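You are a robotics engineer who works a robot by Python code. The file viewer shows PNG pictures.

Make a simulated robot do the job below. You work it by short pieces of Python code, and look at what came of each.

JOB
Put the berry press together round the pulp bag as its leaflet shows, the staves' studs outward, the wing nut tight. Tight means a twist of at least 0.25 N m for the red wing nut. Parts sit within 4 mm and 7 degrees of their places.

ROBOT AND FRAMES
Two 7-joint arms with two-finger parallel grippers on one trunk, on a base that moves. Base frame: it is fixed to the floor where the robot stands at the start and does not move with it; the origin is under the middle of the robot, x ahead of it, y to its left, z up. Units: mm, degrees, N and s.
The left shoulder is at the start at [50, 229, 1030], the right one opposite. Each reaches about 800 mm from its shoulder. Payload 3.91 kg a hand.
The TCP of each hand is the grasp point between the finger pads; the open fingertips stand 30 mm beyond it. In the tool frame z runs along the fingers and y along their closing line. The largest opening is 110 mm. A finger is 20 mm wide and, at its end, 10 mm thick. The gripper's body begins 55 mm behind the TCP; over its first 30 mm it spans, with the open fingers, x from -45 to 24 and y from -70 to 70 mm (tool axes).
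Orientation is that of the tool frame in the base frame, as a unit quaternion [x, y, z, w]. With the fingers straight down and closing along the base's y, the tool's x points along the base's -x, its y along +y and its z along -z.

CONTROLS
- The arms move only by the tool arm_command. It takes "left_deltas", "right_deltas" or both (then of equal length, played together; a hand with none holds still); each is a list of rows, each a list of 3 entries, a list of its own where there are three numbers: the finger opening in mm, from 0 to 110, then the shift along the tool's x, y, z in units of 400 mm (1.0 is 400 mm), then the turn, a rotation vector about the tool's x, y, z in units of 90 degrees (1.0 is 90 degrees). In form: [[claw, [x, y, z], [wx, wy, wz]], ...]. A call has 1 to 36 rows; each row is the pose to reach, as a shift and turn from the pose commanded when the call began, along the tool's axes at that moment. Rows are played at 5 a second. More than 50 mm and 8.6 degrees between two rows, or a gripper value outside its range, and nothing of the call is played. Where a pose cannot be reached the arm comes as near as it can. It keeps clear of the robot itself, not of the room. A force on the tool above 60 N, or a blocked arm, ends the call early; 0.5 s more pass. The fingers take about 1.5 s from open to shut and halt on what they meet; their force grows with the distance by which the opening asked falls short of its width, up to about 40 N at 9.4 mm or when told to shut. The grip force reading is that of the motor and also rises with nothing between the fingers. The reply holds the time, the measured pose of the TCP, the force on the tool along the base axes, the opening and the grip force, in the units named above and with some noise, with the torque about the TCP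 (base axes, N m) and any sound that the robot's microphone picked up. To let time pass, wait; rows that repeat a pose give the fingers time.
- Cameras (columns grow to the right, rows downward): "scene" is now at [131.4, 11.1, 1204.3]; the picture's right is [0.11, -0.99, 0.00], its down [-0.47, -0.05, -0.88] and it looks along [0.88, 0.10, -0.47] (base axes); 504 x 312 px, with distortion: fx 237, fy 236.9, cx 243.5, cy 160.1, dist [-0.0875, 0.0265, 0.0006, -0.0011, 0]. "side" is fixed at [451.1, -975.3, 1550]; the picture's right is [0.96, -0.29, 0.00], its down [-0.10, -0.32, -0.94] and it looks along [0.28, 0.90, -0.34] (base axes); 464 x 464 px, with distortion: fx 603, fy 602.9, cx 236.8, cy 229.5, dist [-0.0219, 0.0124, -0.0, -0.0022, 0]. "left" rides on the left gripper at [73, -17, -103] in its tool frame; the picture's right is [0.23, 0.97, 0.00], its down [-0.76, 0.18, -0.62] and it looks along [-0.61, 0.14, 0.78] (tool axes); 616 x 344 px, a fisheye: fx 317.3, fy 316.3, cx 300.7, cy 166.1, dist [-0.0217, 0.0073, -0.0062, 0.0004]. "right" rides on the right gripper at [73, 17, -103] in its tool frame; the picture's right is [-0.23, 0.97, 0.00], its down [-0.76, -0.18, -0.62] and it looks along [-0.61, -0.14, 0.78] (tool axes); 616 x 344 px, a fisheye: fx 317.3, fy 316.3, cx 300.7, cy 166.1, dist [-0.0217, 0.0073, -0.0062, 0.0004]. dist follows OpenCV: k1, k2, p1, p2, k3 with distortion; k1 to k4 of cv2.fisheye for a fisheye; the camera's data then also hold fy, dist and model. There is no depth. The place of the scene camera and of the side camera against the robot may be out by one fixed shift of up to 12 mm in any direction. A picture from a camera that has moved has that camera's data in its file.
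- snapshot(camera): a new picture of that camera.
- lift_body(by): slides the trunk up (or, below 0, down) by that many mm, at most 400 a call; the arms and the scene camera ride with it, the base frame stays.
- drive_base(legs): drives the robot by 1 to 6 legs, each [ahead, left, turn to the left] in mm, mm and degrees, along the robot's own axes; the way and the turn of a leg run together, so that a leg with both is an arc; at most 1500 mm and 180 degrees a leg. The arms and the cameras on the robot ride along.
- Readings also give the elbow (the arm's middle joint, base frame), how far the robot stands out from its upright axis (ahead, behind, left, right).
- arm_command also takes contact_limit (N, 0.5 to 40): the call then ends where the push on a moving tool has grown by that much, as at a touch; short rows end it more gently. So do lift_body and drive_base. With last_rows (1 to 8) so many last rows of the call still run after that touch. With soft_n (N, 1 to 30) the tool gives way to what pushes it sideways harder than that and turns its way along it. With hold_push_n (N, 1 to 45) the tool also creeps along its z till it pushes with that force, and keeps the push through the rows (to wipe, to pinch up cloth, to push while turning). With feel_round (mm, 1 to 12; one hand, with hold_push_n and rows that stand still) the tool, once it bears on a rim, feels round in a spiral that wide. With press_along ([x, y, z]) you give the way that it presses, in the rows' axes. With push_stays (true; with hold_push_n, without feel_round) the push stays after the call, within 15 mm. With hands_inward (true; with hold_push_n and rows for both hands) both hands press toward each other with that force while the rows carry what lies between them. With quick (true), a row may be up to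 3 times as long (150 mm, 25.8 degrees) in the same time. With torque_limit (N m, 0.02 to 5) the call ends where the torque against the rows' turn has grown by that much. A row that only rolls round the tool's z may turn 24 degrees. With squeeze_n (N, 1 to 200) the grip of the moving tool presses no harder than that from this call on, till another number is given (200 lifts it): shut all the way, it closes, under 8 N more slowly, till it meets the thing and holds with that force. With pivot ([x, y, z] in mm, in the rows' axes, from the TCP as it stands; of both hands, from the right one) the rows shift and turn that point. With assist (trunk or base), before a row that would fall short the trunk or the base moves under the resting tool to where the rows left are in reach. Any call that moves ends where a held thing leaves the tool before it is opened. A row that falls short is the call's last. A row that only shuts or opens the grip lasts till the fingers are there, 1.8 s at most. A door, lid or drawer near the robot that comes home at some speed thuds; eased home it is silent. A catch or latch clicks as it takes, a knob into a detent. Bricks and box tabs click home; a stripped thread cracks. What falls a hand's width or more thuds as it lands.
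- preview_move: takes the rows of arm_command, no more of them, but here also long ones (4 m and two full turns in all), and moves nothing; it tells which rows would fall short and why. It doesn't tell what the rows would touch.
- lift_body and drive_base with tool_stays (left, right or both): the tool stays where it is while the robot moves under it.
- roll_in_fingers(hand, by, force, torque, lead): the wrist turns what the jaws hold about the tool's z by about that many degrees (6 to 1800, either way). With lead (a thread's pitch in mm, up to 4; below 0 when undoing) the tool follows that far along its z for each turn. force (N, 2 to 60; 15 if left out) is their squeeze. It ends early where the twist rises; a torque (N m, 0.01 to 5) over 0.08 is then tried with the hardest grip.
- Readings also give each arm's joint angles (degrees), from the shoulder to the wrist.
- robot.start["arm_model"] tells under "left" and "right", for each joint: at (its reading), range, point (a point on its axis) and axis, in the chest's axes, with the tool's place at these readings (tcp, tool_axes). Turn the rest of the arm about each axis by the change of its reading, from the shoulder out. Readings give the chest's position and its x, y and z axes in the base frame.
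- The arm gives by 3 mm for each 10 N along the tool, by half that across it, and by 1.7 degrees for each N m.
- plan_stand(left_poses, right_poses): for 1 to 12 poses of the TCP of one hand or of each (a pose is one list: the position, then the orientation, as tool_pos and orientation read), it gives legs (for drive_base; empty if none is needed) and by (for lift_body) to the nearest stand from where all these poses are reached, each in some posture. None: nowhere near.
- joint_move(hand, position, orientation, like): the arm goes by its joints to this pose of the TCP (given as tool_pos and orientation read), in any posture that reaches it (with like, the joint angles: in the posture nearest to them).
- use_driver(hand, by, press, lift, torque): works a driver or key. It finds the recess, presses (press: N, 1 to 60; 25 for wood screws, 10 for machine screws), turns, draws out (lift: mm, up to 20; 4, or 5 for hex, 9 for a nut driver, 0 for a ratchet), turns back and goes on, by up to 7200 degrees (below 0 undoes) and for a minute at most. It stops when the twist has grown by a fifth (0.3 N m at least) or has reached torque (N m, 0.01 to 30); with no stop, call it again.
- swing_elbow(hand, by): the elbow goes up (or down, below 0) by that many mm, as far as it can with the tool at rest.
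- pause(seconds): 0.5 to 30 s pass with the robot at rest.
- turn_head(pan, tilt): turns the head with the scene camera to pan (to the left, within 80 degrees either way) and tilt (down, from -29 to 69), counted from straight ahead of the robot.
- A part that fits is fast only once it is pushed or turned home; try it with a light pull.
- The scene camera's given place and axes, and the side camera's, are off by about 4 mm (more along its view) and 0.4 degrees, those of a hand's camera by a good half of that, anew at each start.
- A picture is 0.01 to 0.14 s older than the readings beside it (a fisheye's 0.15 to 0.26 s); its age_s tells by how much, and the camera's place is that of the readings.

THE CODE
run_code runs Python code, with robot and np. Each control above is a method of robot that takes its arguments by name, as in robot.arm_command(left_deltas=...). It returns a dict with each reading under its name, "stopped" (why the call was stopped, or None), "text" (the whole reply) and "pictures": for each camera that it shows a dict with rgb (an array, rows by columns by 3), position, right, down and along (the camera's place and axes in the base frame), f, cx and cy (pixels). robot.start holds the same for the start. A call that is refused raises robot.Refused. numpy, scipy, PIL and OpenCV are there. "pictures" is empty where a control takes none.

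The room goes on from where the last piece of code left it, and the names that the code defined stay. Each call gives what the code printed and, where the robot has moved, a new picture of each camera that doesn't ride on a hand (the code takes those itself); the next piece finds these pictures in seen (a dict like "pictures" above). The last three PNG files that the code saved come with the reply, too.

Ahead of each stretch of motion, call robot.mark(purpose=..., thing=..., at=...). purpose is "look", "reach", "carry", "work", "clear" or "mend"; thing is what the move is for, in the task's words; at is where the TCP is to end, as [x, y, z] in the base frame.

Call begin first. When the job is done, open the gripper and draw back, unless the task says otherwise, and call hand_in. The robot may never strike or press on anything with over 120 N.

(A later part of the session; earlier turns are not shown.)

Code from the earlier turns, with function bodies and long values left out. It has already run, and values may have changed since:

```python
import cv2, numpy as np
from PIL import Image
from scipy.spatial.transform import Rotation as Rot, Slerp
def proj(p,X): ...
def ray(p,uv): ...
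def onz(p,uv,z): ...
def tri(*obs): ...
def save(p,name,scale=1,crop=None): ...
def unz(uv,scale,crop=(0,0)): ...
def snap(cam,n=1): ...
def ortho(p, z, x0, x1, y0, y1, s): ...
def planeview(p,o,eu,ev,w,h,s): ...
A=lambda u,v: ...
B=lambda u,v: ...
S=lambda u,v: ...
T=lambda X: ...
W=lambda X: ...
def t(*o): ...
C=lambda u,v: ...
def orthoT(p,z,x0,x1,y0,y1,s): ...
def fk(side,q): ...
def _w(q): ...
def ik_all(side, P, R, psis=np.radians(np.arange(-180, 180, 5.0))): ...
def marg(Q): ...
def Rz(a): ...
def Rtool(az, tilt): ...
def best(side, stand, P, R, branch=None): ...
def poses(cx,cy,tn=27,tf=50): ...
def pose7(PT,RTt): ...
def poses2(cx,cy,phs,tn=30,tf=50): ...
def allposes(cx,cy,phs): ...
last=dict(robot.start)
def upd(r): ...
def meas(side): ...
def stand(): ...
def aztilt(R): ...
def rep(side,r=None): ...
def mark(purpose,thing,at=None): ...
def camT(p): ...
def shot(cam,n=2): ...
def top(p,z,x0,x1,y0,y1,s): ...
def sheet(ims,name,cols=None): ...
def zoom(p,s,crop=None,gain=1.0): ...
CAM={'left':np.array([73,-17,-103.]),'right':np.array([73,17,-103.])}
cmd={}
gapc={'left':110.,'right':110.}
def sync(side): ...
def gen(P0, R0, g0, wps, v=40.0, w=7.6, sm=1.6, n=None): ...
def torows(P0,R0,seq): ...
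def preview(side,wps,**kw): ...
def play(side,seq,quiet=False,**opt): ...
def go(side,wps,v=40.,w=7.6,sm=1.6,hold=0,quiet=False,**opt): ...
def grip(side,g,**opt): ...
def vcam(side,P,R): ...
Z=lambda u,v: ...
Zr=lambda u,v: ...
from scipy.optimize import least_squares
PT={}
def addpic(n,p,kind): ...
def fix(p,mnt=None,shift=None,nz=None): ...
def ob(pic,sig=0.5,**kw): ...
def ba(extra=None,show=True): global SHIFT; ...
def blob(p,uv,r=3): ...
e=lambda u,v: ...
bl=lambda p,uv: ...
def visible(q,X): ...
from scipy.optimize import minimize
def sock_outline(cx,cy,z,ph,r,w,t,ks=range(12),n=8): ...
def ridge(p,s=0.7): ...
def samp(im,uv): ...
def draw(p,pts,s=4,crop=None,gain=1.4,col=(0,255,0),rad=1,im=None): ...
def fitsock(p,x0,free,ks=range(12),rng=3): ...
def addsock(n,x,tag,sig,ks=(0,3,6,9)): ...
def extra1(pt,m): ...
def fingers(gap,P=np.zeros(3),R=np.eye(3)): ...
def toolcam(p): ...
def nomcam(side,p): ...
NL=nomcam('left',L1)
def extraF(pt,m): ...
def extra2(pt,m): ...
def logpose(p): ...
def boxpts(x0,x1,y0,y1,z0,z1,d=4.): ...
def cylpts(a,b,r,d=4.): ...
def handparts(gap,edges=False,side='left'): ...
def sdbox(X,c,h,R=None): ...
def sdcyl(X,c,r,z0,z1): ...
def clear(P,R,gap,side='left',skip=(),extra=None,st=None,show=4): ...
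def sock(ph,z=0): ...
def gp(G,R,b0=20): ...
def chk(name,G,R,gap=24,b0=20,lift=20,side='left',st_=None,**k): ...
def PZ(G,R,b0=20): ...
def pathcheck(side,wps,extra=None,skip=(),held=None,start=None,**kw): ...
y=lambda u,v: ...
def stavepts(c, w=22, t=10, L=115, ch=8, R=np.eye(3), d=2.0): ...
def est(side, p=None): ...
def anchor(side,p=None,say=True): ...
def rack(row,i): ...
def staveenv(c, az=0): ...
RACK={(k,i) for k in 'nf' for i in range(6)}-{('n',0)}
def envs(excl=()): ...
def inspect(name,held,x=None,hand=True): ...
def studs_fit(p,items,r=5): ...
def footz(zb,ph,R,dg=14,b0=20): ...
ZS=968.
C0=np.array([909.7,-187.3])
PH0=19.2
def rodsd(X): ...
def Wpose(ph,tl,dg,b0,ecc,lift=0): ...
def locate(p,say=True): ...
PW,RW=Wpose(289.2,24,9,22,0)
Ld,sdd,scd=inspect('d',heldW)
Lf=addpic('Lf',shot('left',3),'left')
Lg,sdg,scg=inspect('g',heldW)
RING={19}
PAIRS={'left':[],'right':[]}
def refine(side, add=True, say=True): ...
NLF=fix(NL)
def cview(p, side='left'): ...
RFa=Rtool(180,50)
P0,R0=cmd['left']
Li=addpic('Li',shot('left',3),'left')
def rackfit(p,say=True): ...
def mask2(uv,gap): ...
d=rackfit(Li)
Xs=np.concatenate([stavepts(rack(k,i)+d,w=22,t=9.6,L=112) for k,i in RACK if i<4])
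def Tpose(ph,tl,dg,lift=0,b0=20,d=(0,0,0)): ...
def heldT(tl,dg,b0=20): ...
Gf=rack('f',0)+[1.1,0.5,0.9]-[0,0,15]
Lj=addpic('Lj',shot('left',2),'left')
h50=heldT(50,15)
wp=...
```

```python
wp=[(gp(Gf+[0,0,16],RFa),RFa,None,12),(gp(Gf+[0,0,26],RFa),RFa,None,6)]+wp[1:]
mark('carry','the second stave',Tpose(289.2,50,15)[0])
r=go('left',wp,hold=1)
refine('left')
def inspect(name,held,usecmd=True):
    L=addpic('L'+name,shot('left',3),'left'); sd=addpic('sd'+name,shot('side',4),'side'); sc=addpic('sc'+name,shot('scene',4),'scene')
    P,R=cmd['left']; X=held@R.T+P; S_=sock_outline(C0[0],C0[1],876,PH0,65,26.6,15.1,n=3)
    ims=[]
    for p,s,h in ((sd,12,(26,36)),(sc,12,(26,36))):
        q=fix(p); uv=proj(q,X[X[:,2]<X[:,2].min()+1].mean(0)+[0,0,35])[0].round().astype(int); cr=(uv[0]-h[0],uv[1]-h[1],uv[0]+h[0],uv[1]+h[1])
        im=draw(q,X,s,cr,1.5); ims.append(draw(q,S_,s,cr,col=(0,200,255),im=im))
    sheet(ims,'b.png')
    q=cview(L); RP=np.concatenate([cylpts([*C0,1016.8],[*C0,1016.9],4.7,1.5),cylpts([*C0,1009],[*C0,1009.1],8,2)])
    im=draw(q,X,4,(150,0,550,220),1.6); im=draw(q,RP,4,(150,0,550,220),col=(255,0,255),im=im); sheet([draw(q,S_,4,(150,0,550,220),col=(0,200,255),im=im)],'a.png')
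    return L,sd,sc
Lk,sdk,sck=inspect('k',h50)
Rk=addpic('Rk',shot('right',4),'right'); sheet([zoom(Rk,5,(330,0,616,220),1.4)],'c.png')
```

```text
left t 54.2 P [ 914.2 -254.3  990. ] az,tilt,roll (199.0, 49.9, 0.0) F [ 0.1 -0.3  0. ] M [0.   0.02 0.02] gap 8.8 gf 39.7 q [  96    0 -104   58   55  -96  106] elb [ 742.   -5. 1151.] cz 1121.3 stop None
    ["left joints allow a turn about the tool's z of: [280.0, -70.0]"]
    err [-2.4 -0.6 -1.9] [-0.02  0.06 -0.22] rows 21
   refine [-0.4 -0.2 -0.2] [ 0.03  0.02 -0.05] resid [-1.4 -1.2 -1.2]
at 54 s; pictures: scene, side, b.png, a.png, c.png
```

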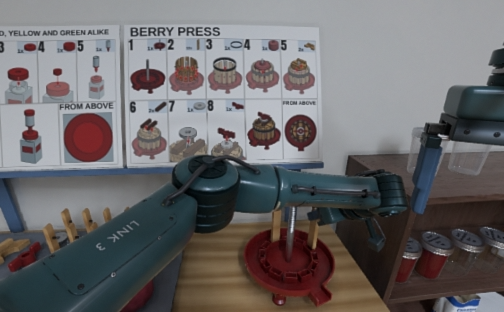

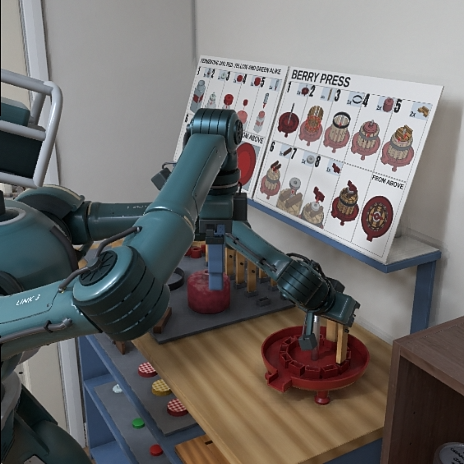

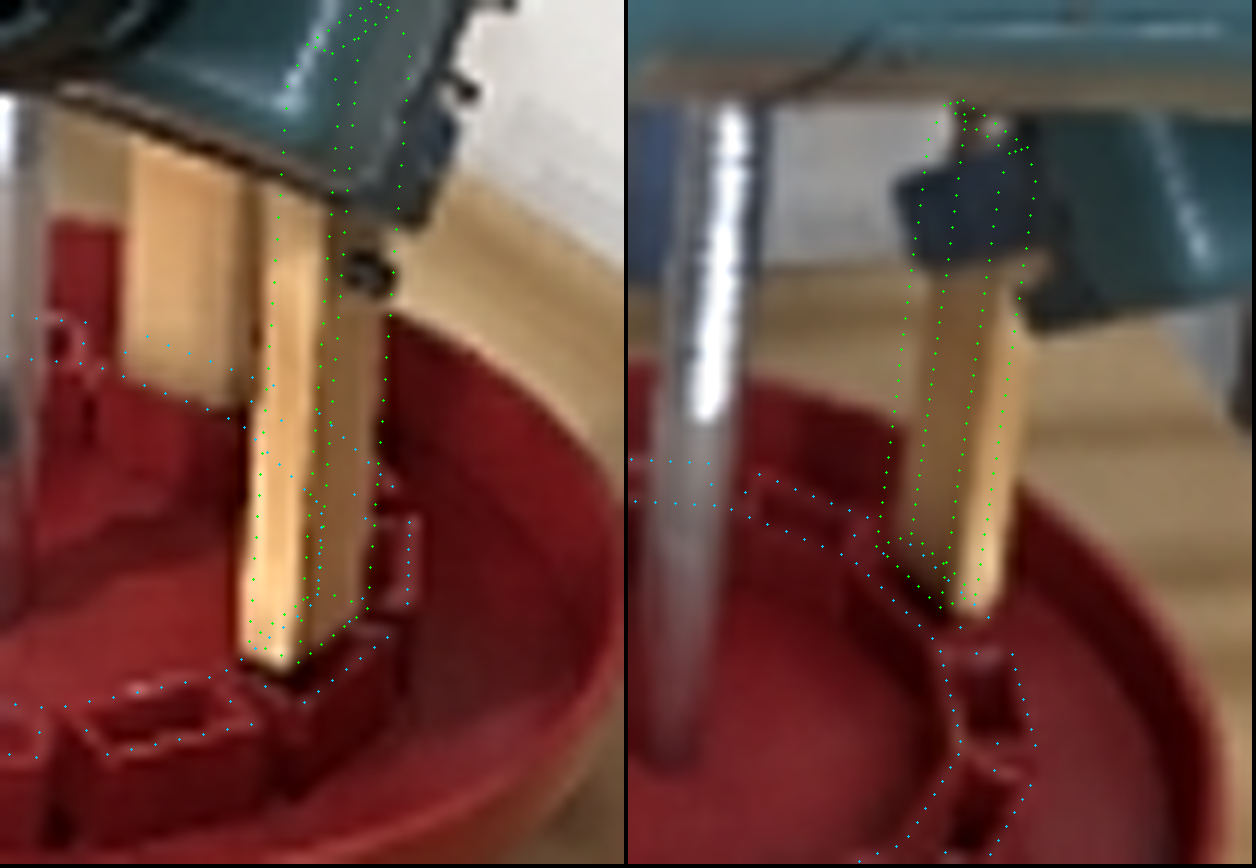

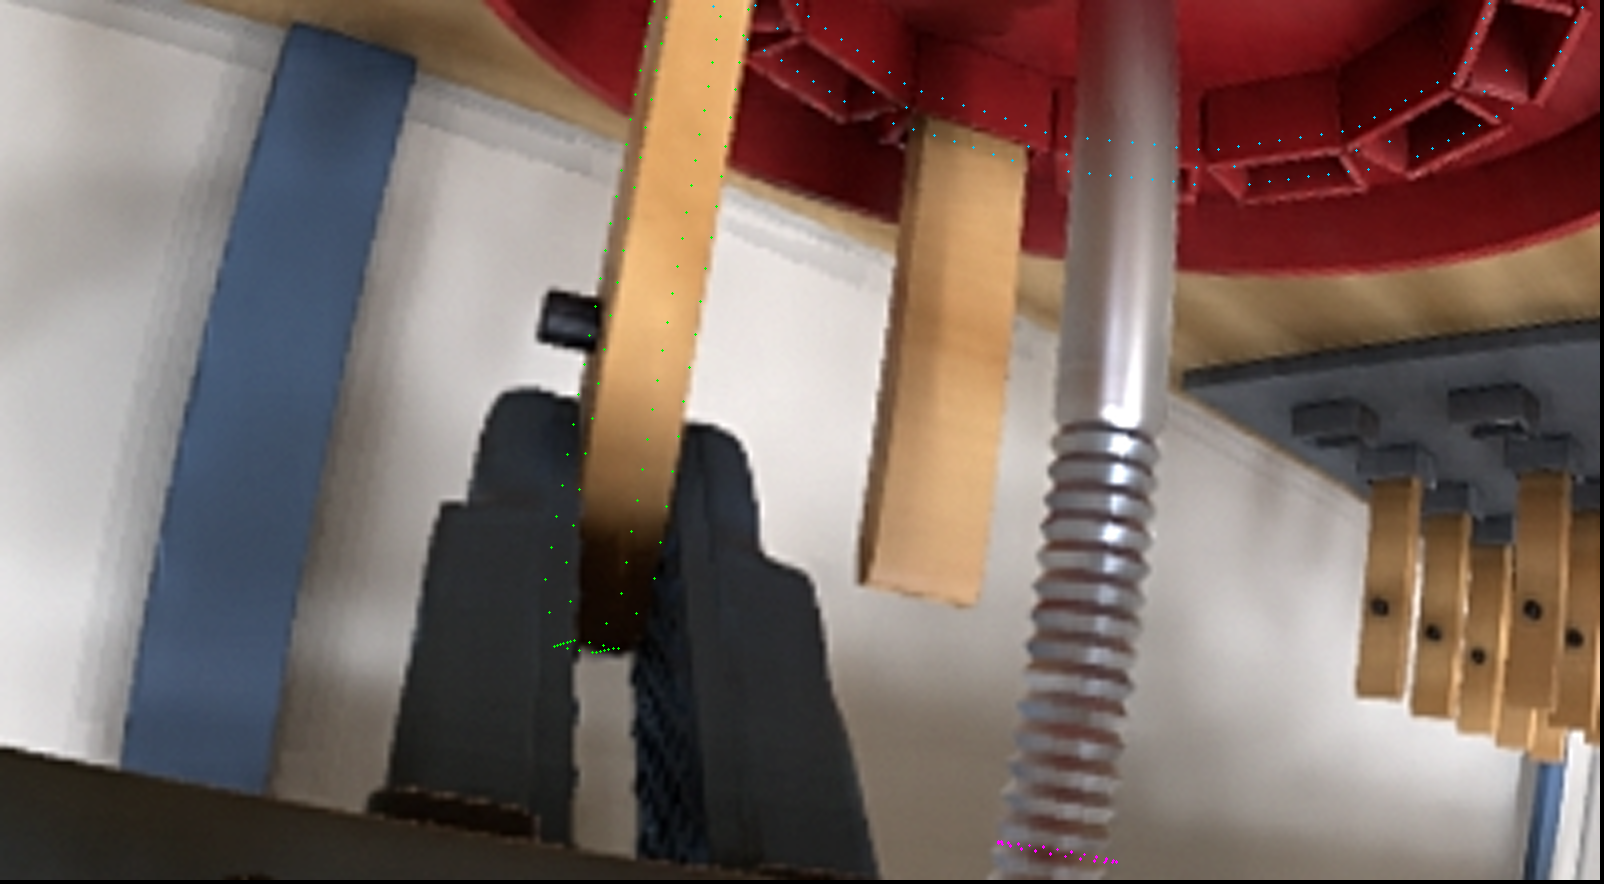

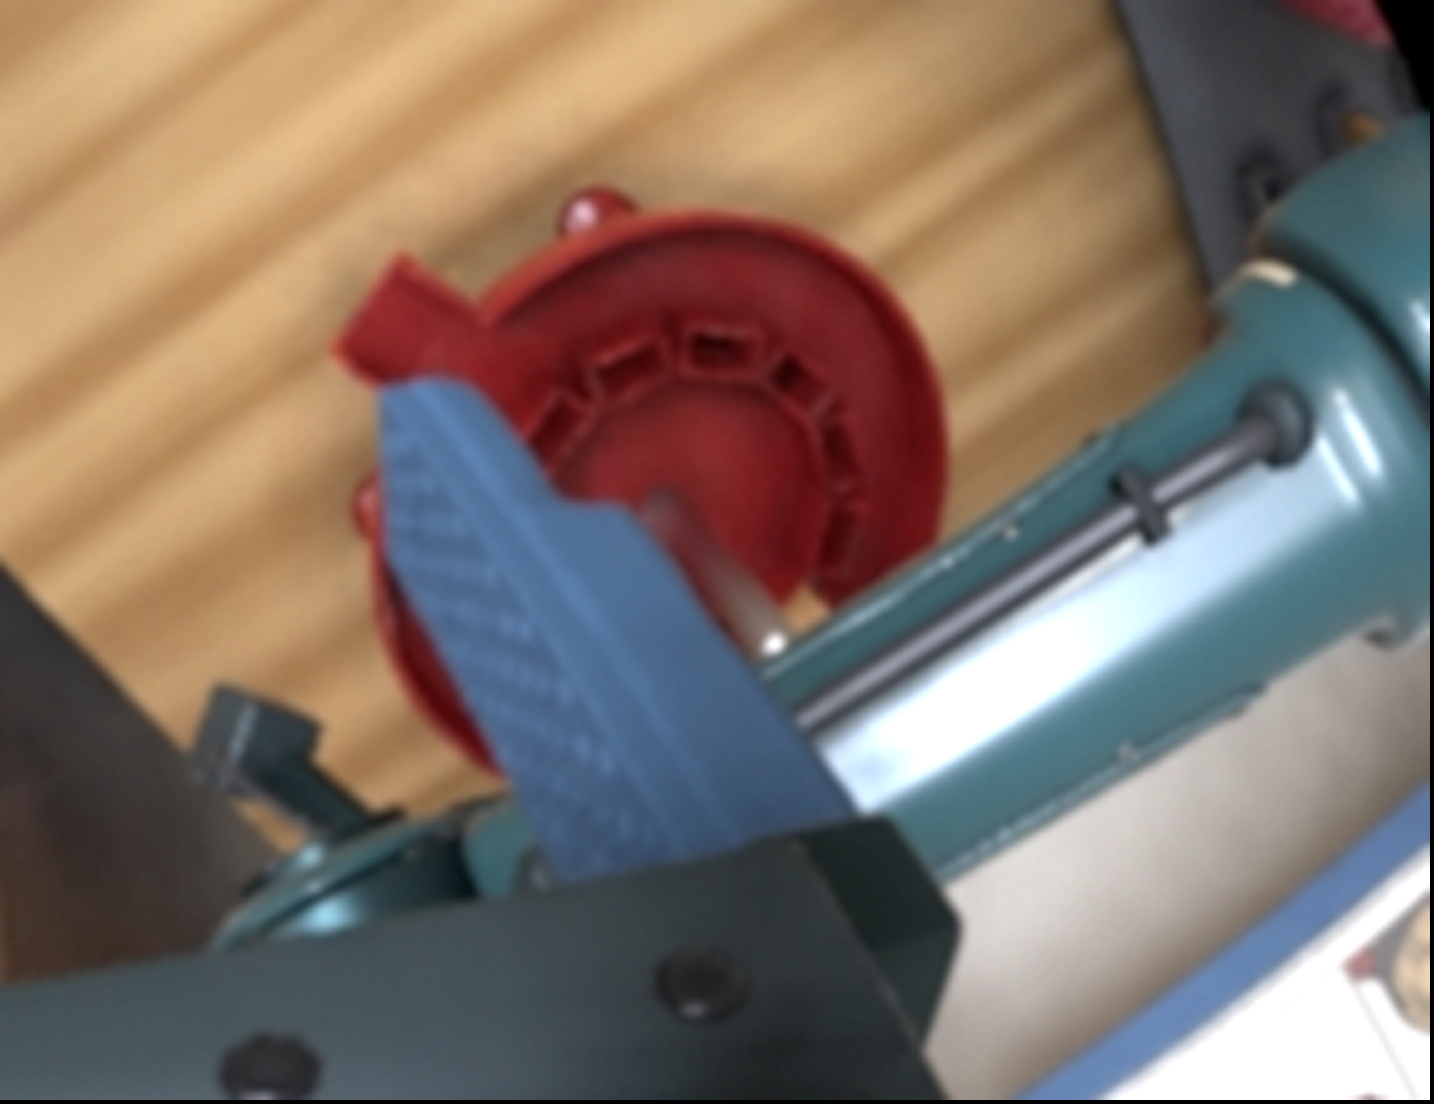

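```python
def ringfit(p,ks=None,rng=4,say=True):
    # offset of the true hand from the commanded one, from the sockets' mouths
    q=cview(p); X=sock_outline(C0[0],C0[1],876,PH0,64.9,26.6,15.1,ks=ks or range(12))
    # drop points hidden by staves, rod or hand
    occ=np.zeros((344,616),np.uint8); dep=np.full((344,616),1e9,np.float32)
    def add(Y):
        m=np.zeros((344,616),np.uint8); cv2.fillConvexPoly(m,cv2.convexHull(np.clip(proj(q,Y),-2000,2000).round().astype(np.int32)),1); return cv2.dilate(m,np.ones((3,3)))
    uv=proj(q,X); i=np.clip(uv.round().astype(int),0,[615,343]); keep=np.ones(len(X),bool); dh=np.linalg.norm((X-q['position'])[:,:2],axis=1)
    for Y in [cylpts([*C0,860],[*C0,1015],8,6)]+[stavepts(sock(a+.2,ZS),22,10,92,R=Rz(a+90.2),d=8) for a in RING]:
        keep&=~((add(Y)[i[:,1],i[:,0]]>0)&(dh>np.linalg.norm(Y.mean(0)[:2]-q['position'][:2])))
    X=X[keep]; g=np.arange(-rng,rng+.1,1.); D=np.stack(np.meshgrid(g,g,g,indexing='ij'),-1).reshape(-1,3)
    im=ridge(p,1.0); sc_=[samp(im,proj(q,X-d)).mean()*(1-0.004*d@d) for d in D]; d=D[int(np.argmax(sc_))]
    im=ridge(p,0.7); o=minimize(lambda d:-samp(im,proj(q,X-d)).mean()*(1-0.002*d@d),d,method='Nelder-Mead',options=dict(initial_simplex=np.vstack([d,d+np.eye(3)*.7]),xatol=.03,fatol=1e-7))
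    nvis=((uv[keep][:,1]>0)&(uv[keep][:,0]<616)).sum()
    if say: print('   ringfit true-cmd',o.x.round(1),'score',round(-o.fun*len(X)/max(nvis,1),3),'n',nvis,'reading-cmd',(est('left',p)[0]-cmd['left'][0]).round(1))
    return o.x
def show(L,sd,sc,held,d):
    P,R=cmd['left']; X=held@R.T+P+d; S_=sock_outline(C0[0],C0[1],876,PH0,65,26.6,15.1,n=3); ims=[]
    for p,s,h in ((sd,11,(20,30)),(sc,11,(20,30))):
        q=fix(p); uv=proj(q,X[X[:,2]<X[:,2].min()+1].mean(0)+[0,0,35])[0].round().astype(int); cr=(uv[0]-h[0],uv[1]-h[1],uv[0]+h[0],uv[1]+h[1])
        im=draw(q,X,s,cr,1.5); ims.append(draw(q,S_,s,cr,col=(0,200,255),im=im))
    q=cview(L); q['position']=q['position']+d; RP=np.concatenate([cylpts([*C0,1016.8],[*C0,1016.9],4.7,1.5),cylpts([*C0,1009],[*C0,1009.1],8,2)]+[stavepts(sock(a+.2,ZS),22,9.6,92,R=Rz(a+90.2),d=4) for a in RING])
    cr=(170,0,550,200); im=draw(q,X,4,cr,1.6); im=draw(q,RP,4,cr,col=(255,0,255),im=im); im=draw(q,S_,4,cr,col=(0,200,255),im=im)
    top_=np.concatenate(ims,1); top_=np.pad(top_,((0,0),(0,im.shape[1]-top_.shape[1]),(0,0)))
    Image.fromarray(np.concatenate([im,top_],0)).save('a.png')
d=ringfit(Lk); show(Lk,sdk,sck,h50,d)
```

```text
ringfit true-cmd [-2.1 -1.3 -3. ] score 0.094 n 234 reading-cmd [-1.4 -1.2 -1.2]
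at 54 s; pictures: a.png
```

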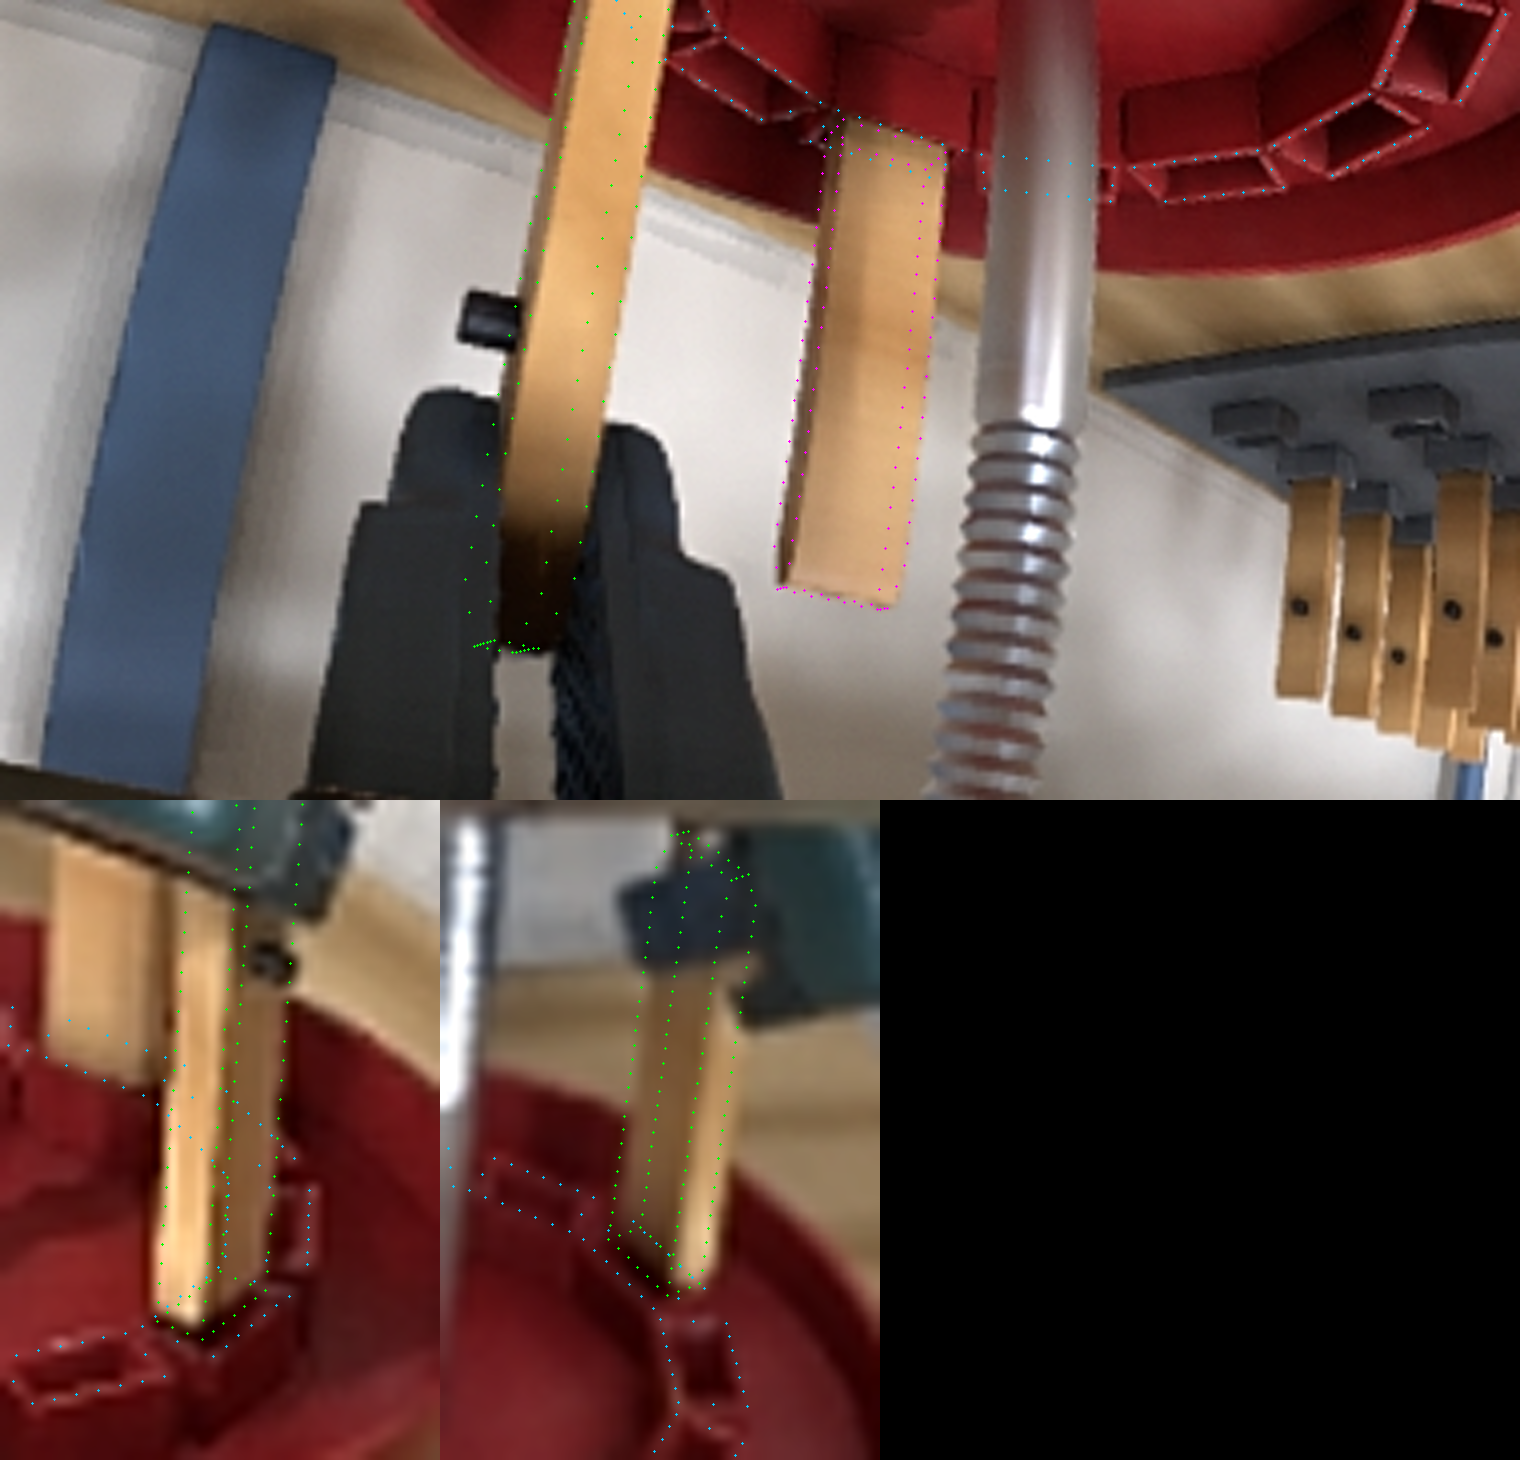

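```python
def insert(Pseat,R,hover=22.5,over=1.0,lim=8,v=5):
    r=go('left',[(Pseat+[0,0,hover],R,None,4),(Pseat-[0,0,over],R,None,v)],sm=0.8,contact_limit=lim,quiet=True)
    rep('left'); return r
d=d+[-0.5,0,0.9]
Ps,Rs=Tpose(289.2,50,15,0,d=-d)
r=insert(Ps,Rs)
Ll=addpic('Ll',shot('left',2),'left'); d2=ringfit(Ll); print('foot z',(h50@Rs.T+cmd['left'][0]+d2)[:,2].min()+0.9)
dW=np.array([-1.2,-1.0,-2.5])
PW,RW=Wpose(289.2,24,6,23,0); PW=PW-dW
wp=[(gp(sock(289.2,ZS-z)-dW,Rtool(a,t),b),Rtool(a,t),37) for a,t,z,b in ((192,42,6,22),(170,30,0,23),(140,24,-3,23),(115,24,-1,23))]+[(PW,RW,34,4)]
pathcheck('left',wp,extra={'st':staveenv(sock(289.2,ZS),19.2),**envs()},start=(*cmd['left'],34)); preview('left',wp)
```

```text
left t 55.9 P [ 919.9 -253.1  966.5] az,tilt,roll (199.0, 49.9, 0.0) F [ 0.4 -0.3  0.8] M [-0.04 -0.   -0.03] gap 8.8 gf 40.5 q [  94    0 -104   57   53  -95  107] elb [ 739.   -7. 1138.] cz 1121.3 stop None
   ringfit true-cmd [-1.  -1.4 -0.2] score 0.085 n 323 reading-cmd [ 0.3 -0.5 -0.7]
foot z 857.7949734396229
16 rows; clear [(4.5, ('fing', 'st'), 15), (9.4, ('fing', 'rod'), 6), (10.5, ('body', 'rod'), 15), (15.1, ('body', 'shelf'), 15), (17.4, ('body', 'leaflet'), 15)] marg 23 46
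17 rows: every row is in reach
at 56 s; pictures: scene, side
```

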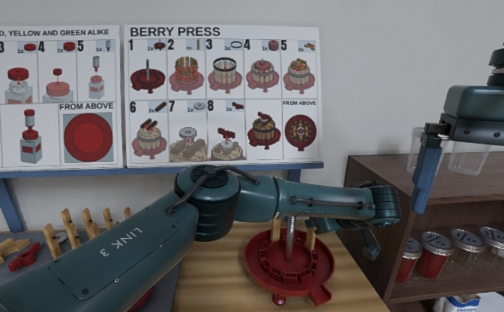

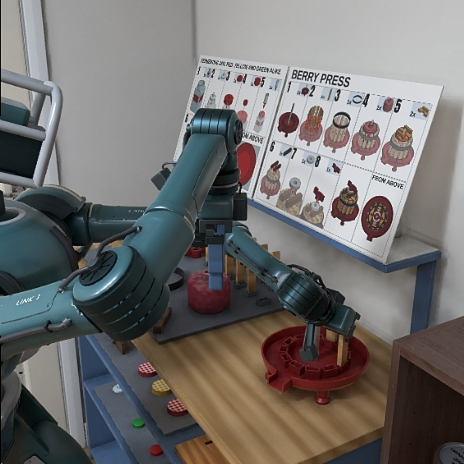

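```python
mark('reach','the second stave, by its edges',PW)
r=grip('left',30,quiet=True)
r=go('left',wp,sm=1.0,hold=1)
refine('left')
Lm=addpic('Lm',shot('left',3),'left')
hW6=(stavepts(sock(289.2,ZS),w=22,t=9.6,L=112,d=4,R=Rz(19.2))-(PW+dW))@RW
d=ringfit(Lm); show(Lm,addpic('sdm',shot('side',3),'side'),addpic('scm',shot('scene',3),'scene'),hW6,d)
sheet([zoom(Ld,4,(170,0,480,210),1.4),zoom(Lm,4,(170,0,480,210),1.4)],'b.png',1)
```

```text
left t 60.1 P [ 928.4 -239.5  985.1] az,tilt,roll (109.1, 24.2, -0.2) F [-0.6 -0.3 -1.2] M [ 0.    0.   -0.02] gap 33.9 gf 0.0 q [ 92  24 -86  64  90 -71   0] elb [ 789.  114. 1132.] cz 1119.0 stop None
    ["left joints allow a turn about the tool's z of: [170.0, -170.0]"]
    err [-0.8 -0.7 -0.4] [-0.28  0.06 -0.14] rows 16
   refine [-0.2 -0.1  0. ] [-0.03  0.01 -0.02] resid [-0.6 -0.5 -0.1]
   ringfit true-cmd [ 0.3 -0.8 -1.1] score 0.087 n 103 reading-cmd [-0.6 -0.5 -0.1]
at 60 s; pictures: scene, side, a.png, b.png
```

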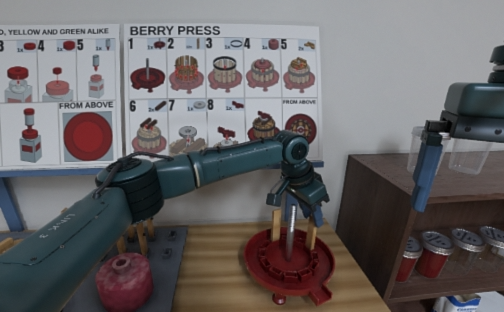

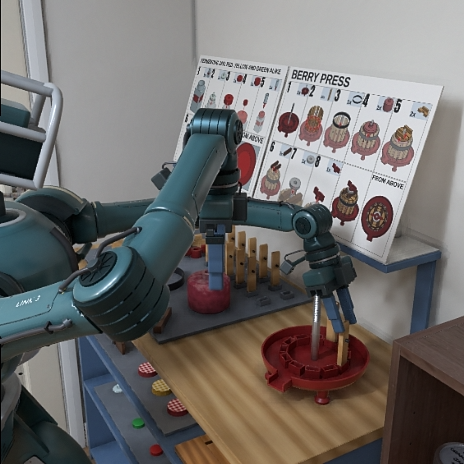

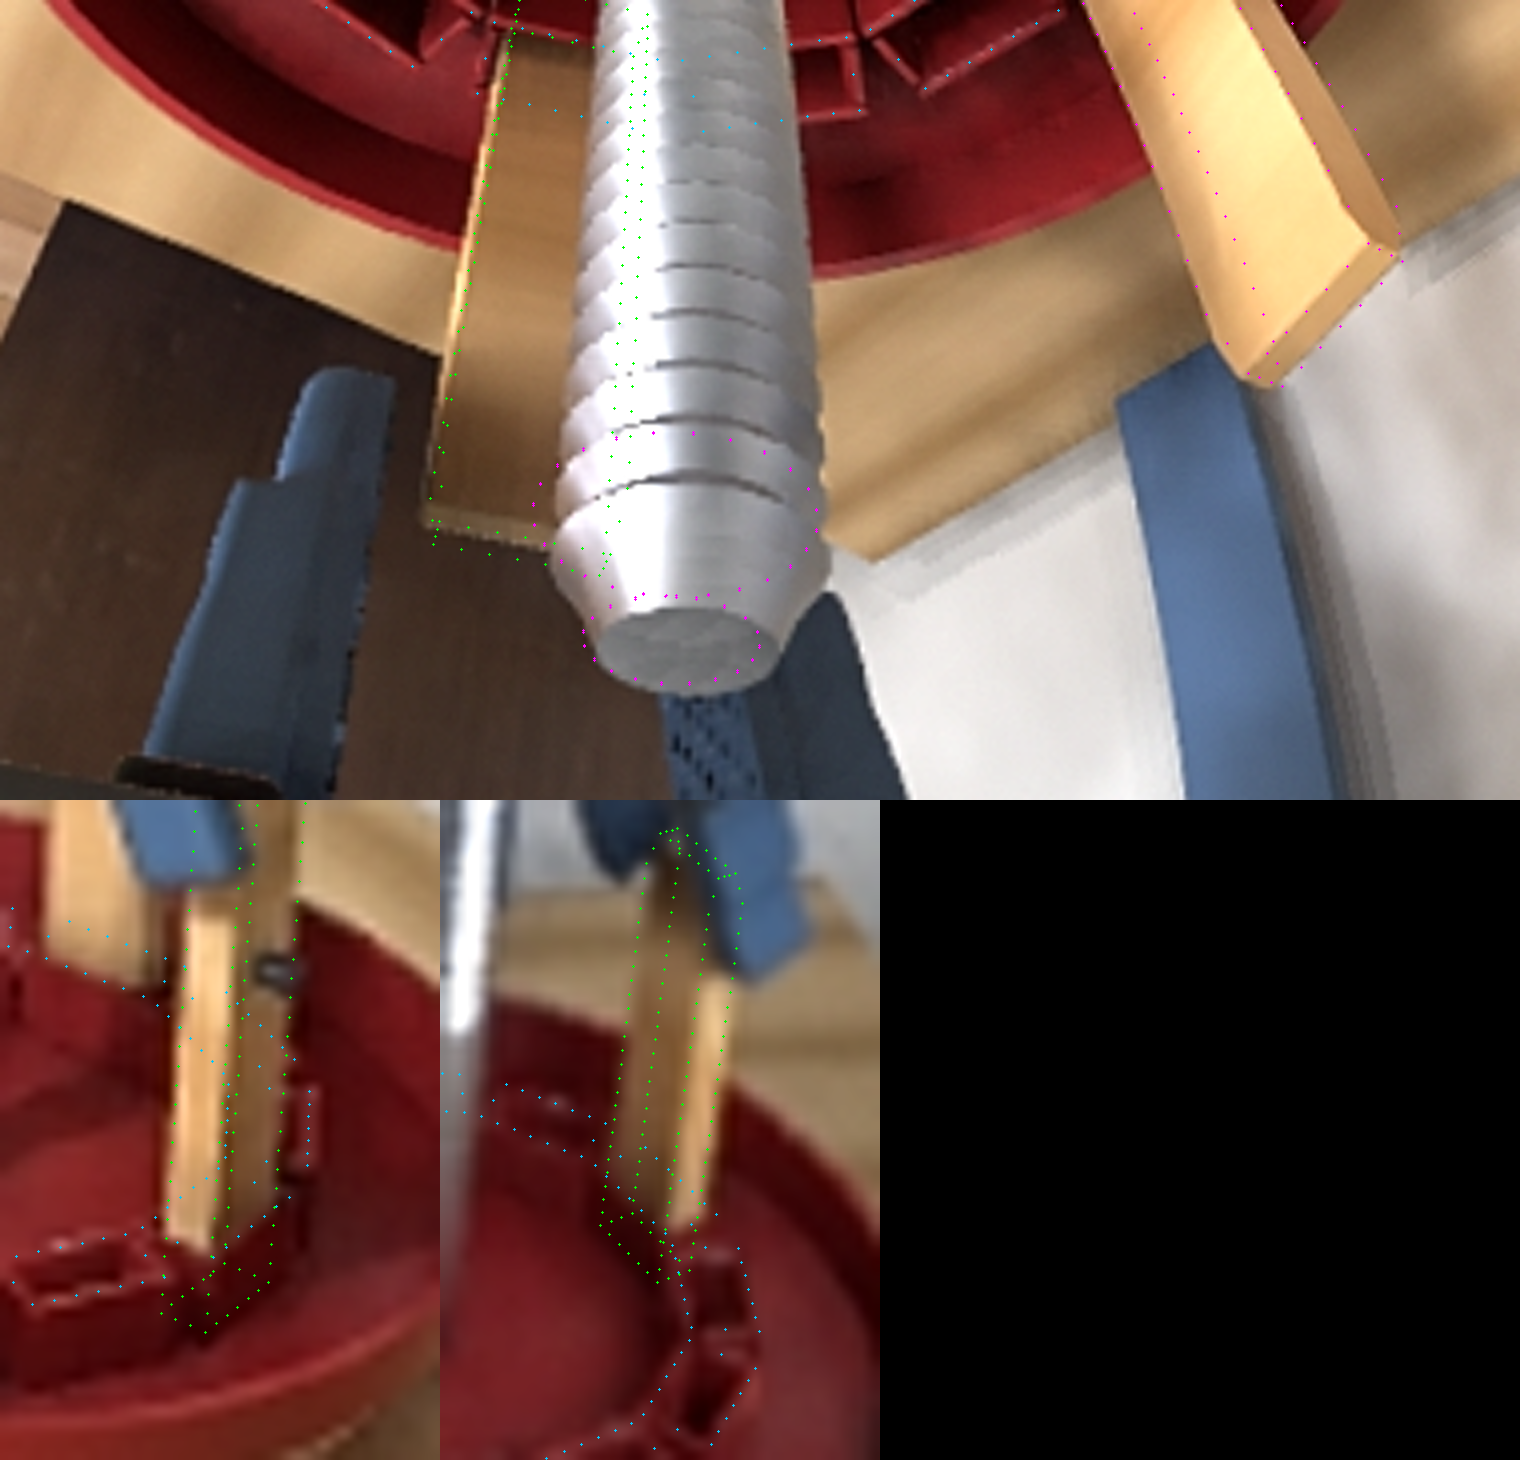

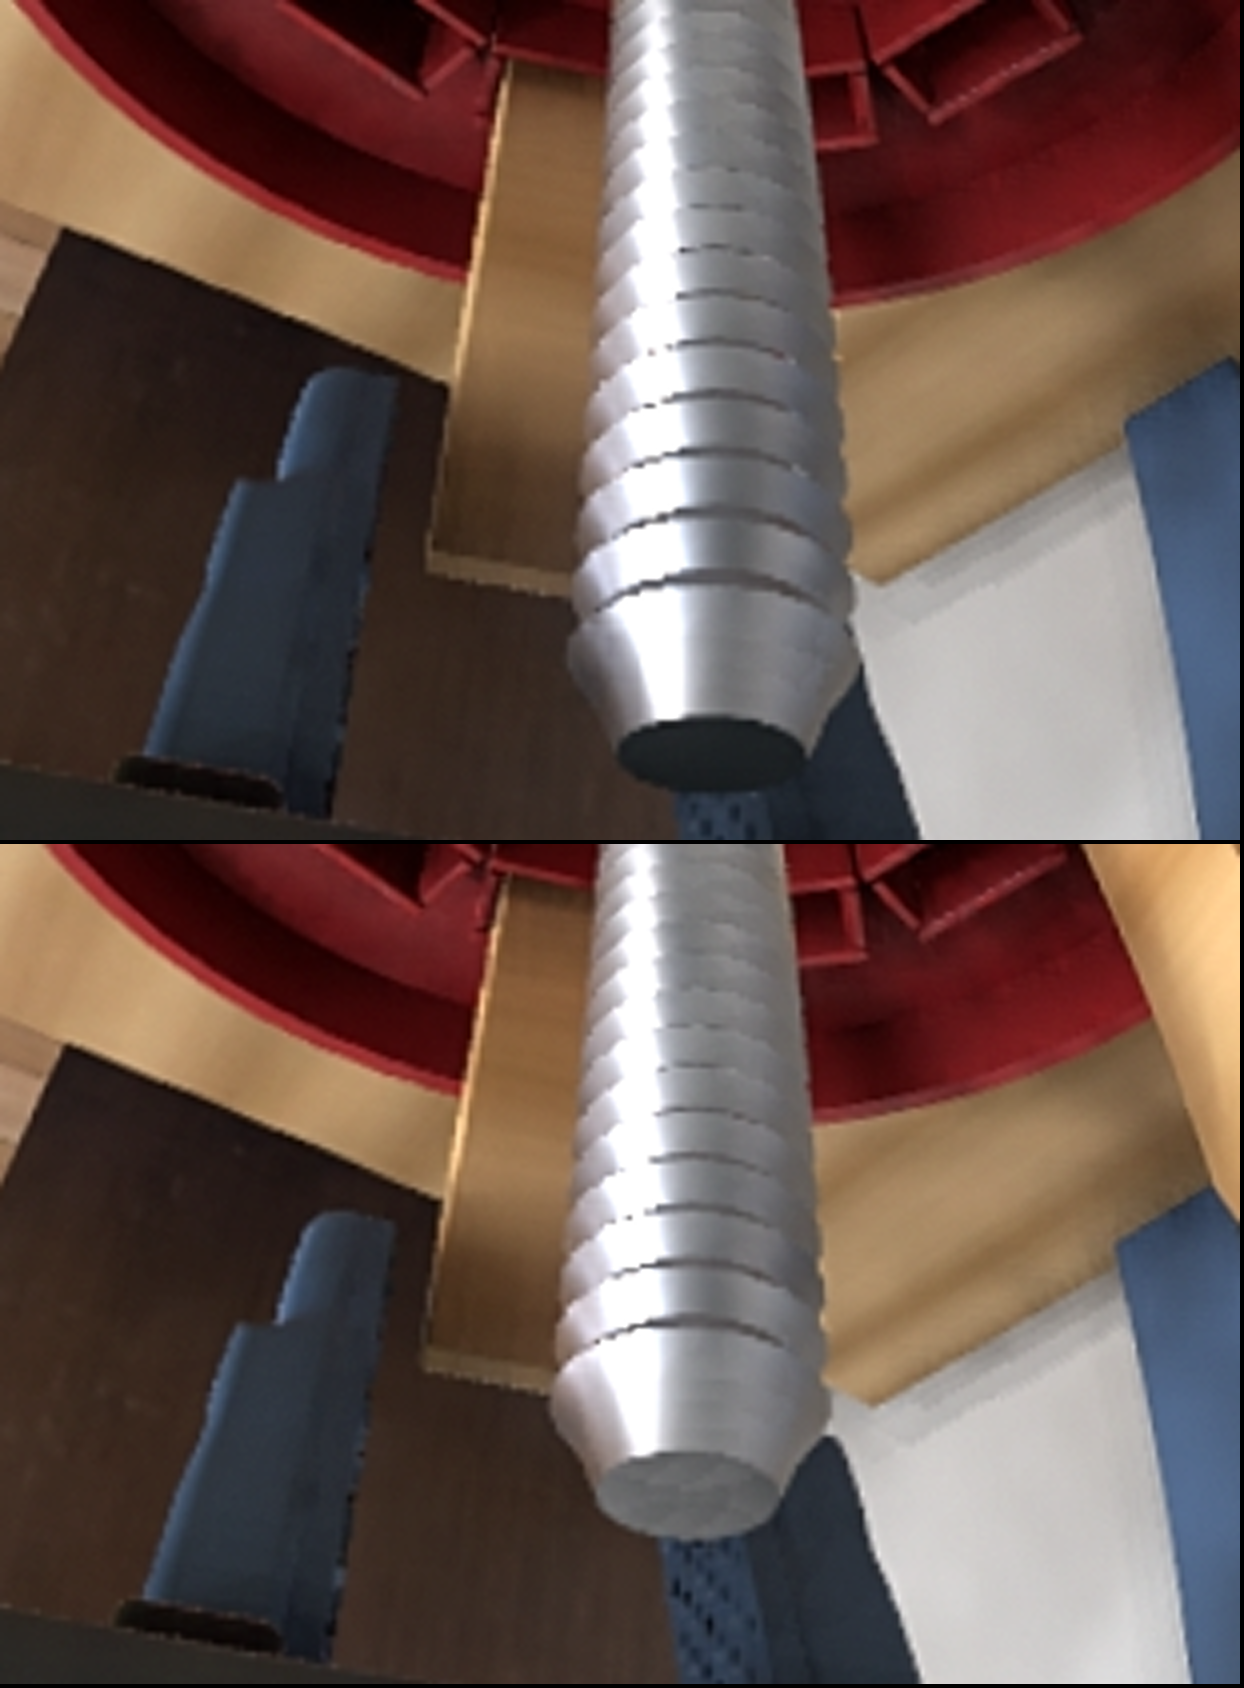

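```python
r=grip('left',0)
Ln=addpic('Ln',shot('left',3),'left'); dn=ringfit(Ln)
Pg,Rg=cmd['left']
def about(P,R,da,lift=0,dt=0):
    # the same pose turned about the rod by da degrees, lifted, and leaned further by dt about the fingertips
    c=np.array([*C0,0]); Rn=R@Rot.from_euler('y',-dt,degrees=True).as_matrix()
    if aztilt(Rn)[1]<aztilt(R)[1] and dt>0: Rn=R@Rot.from_euler('y',dt,degrees=True).as_matrix()
    Pn=P+23*R[:,2]-23*Rn[:,2]
    return Rz(da)@(Pn-c)+c+[0,0,lift],Rz(da)@Rn
hW6=(stavepts(sock(289.2,ZS),w=22,t=9.6,L=112,d=4,R=Rz(19.2))-(Pg+dn))@Rg
def cw(da,lift,dt):
    P,R=about(Pg+dn,Rg,da,lift,dt); return (P-dn,R,None)
wp=[(*cw(0,18,0),12),(*cw(0,28,0),6),cw(15,30,3),cw(32,30,4),cw(48,29,3),cw(60,25.5,0)]
pathcheck('left',wp,held=hW6,extra=envs(),skip=(('dish','held'),)); preview('left',wp)
mark('carry','the second stave',cw(60,6,0)[0])
r=go('left',wp,sm=1.3,hold=1)
Lo=addpic('Lo',shot('left',3),'left')
d=ringfit(Lo); show(Lo,addpic('sdo',shot('side',3),'side'),addpic('sco',shot('scene',3),'scene'),hW6,d)
sheet([zoom(Lf,4,(170,0,480,160),1.4),zoom(Lo,4,(170,0,480,160),1.4)],'b.png',1)
```

```text
left t 60.8 P [ 928.4 -239.4  985.2] az,tilt,roll (109.1, 24.2, -0.2) F [ 0.6 -0.4  0.5] M [ 0.02 -0.03 -0.02] gap 20.8 gf 40.4 q [ 92  24 -86  64  90 -71   0] elb [ 789.  114. 1132.] cz 1119.0 stop None
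    ["left joints allow a turn about the tool's z of: [170.0, -170.0]"]
   ringfit true-cmd [ 0.1  0.2 -1.3] score 0.096 n 103 reading-cmd [-0.5 -0.4 -0. ]
13 rows; clear [(7.8, ('body', 'shelf'), 5), (8.1, ('box', 'shelf'), 12), (10.0, ('held', 's19'), 12), (10.9, ('box', 'leaflet'), 12), (11.7, ('body', 'leaflet'), 5)] marg 38 38
13 rows: every row is in reach
left t 63.9 P [ 964.8 -195.9 1010.1] az,tilt,roll (169.1, 24.0, -0.1) F [ 1.  -0.2 -0.4] M [0.02 0.03 0.  ] gap 20.8 gf 39.9 q [ 98  21 -92  64  75 -83  63] elb [ 783.   97. 1160.] cz 1118.4 stop None
    ["left joints allow a turn about the tool's z of: [230.0, -110.0]"]
    err [ 0.9  0.4 -0.9] [-0.05  0.02 -0.1 ] rows 14
   ringfit true-cmd [ 0.7  0.4 -3.4] score 0.066 n 20 reading-cmd [ 0.4  0.1 -0.2]
at 64 s; pictures: scene, side, a.png, b.png
```

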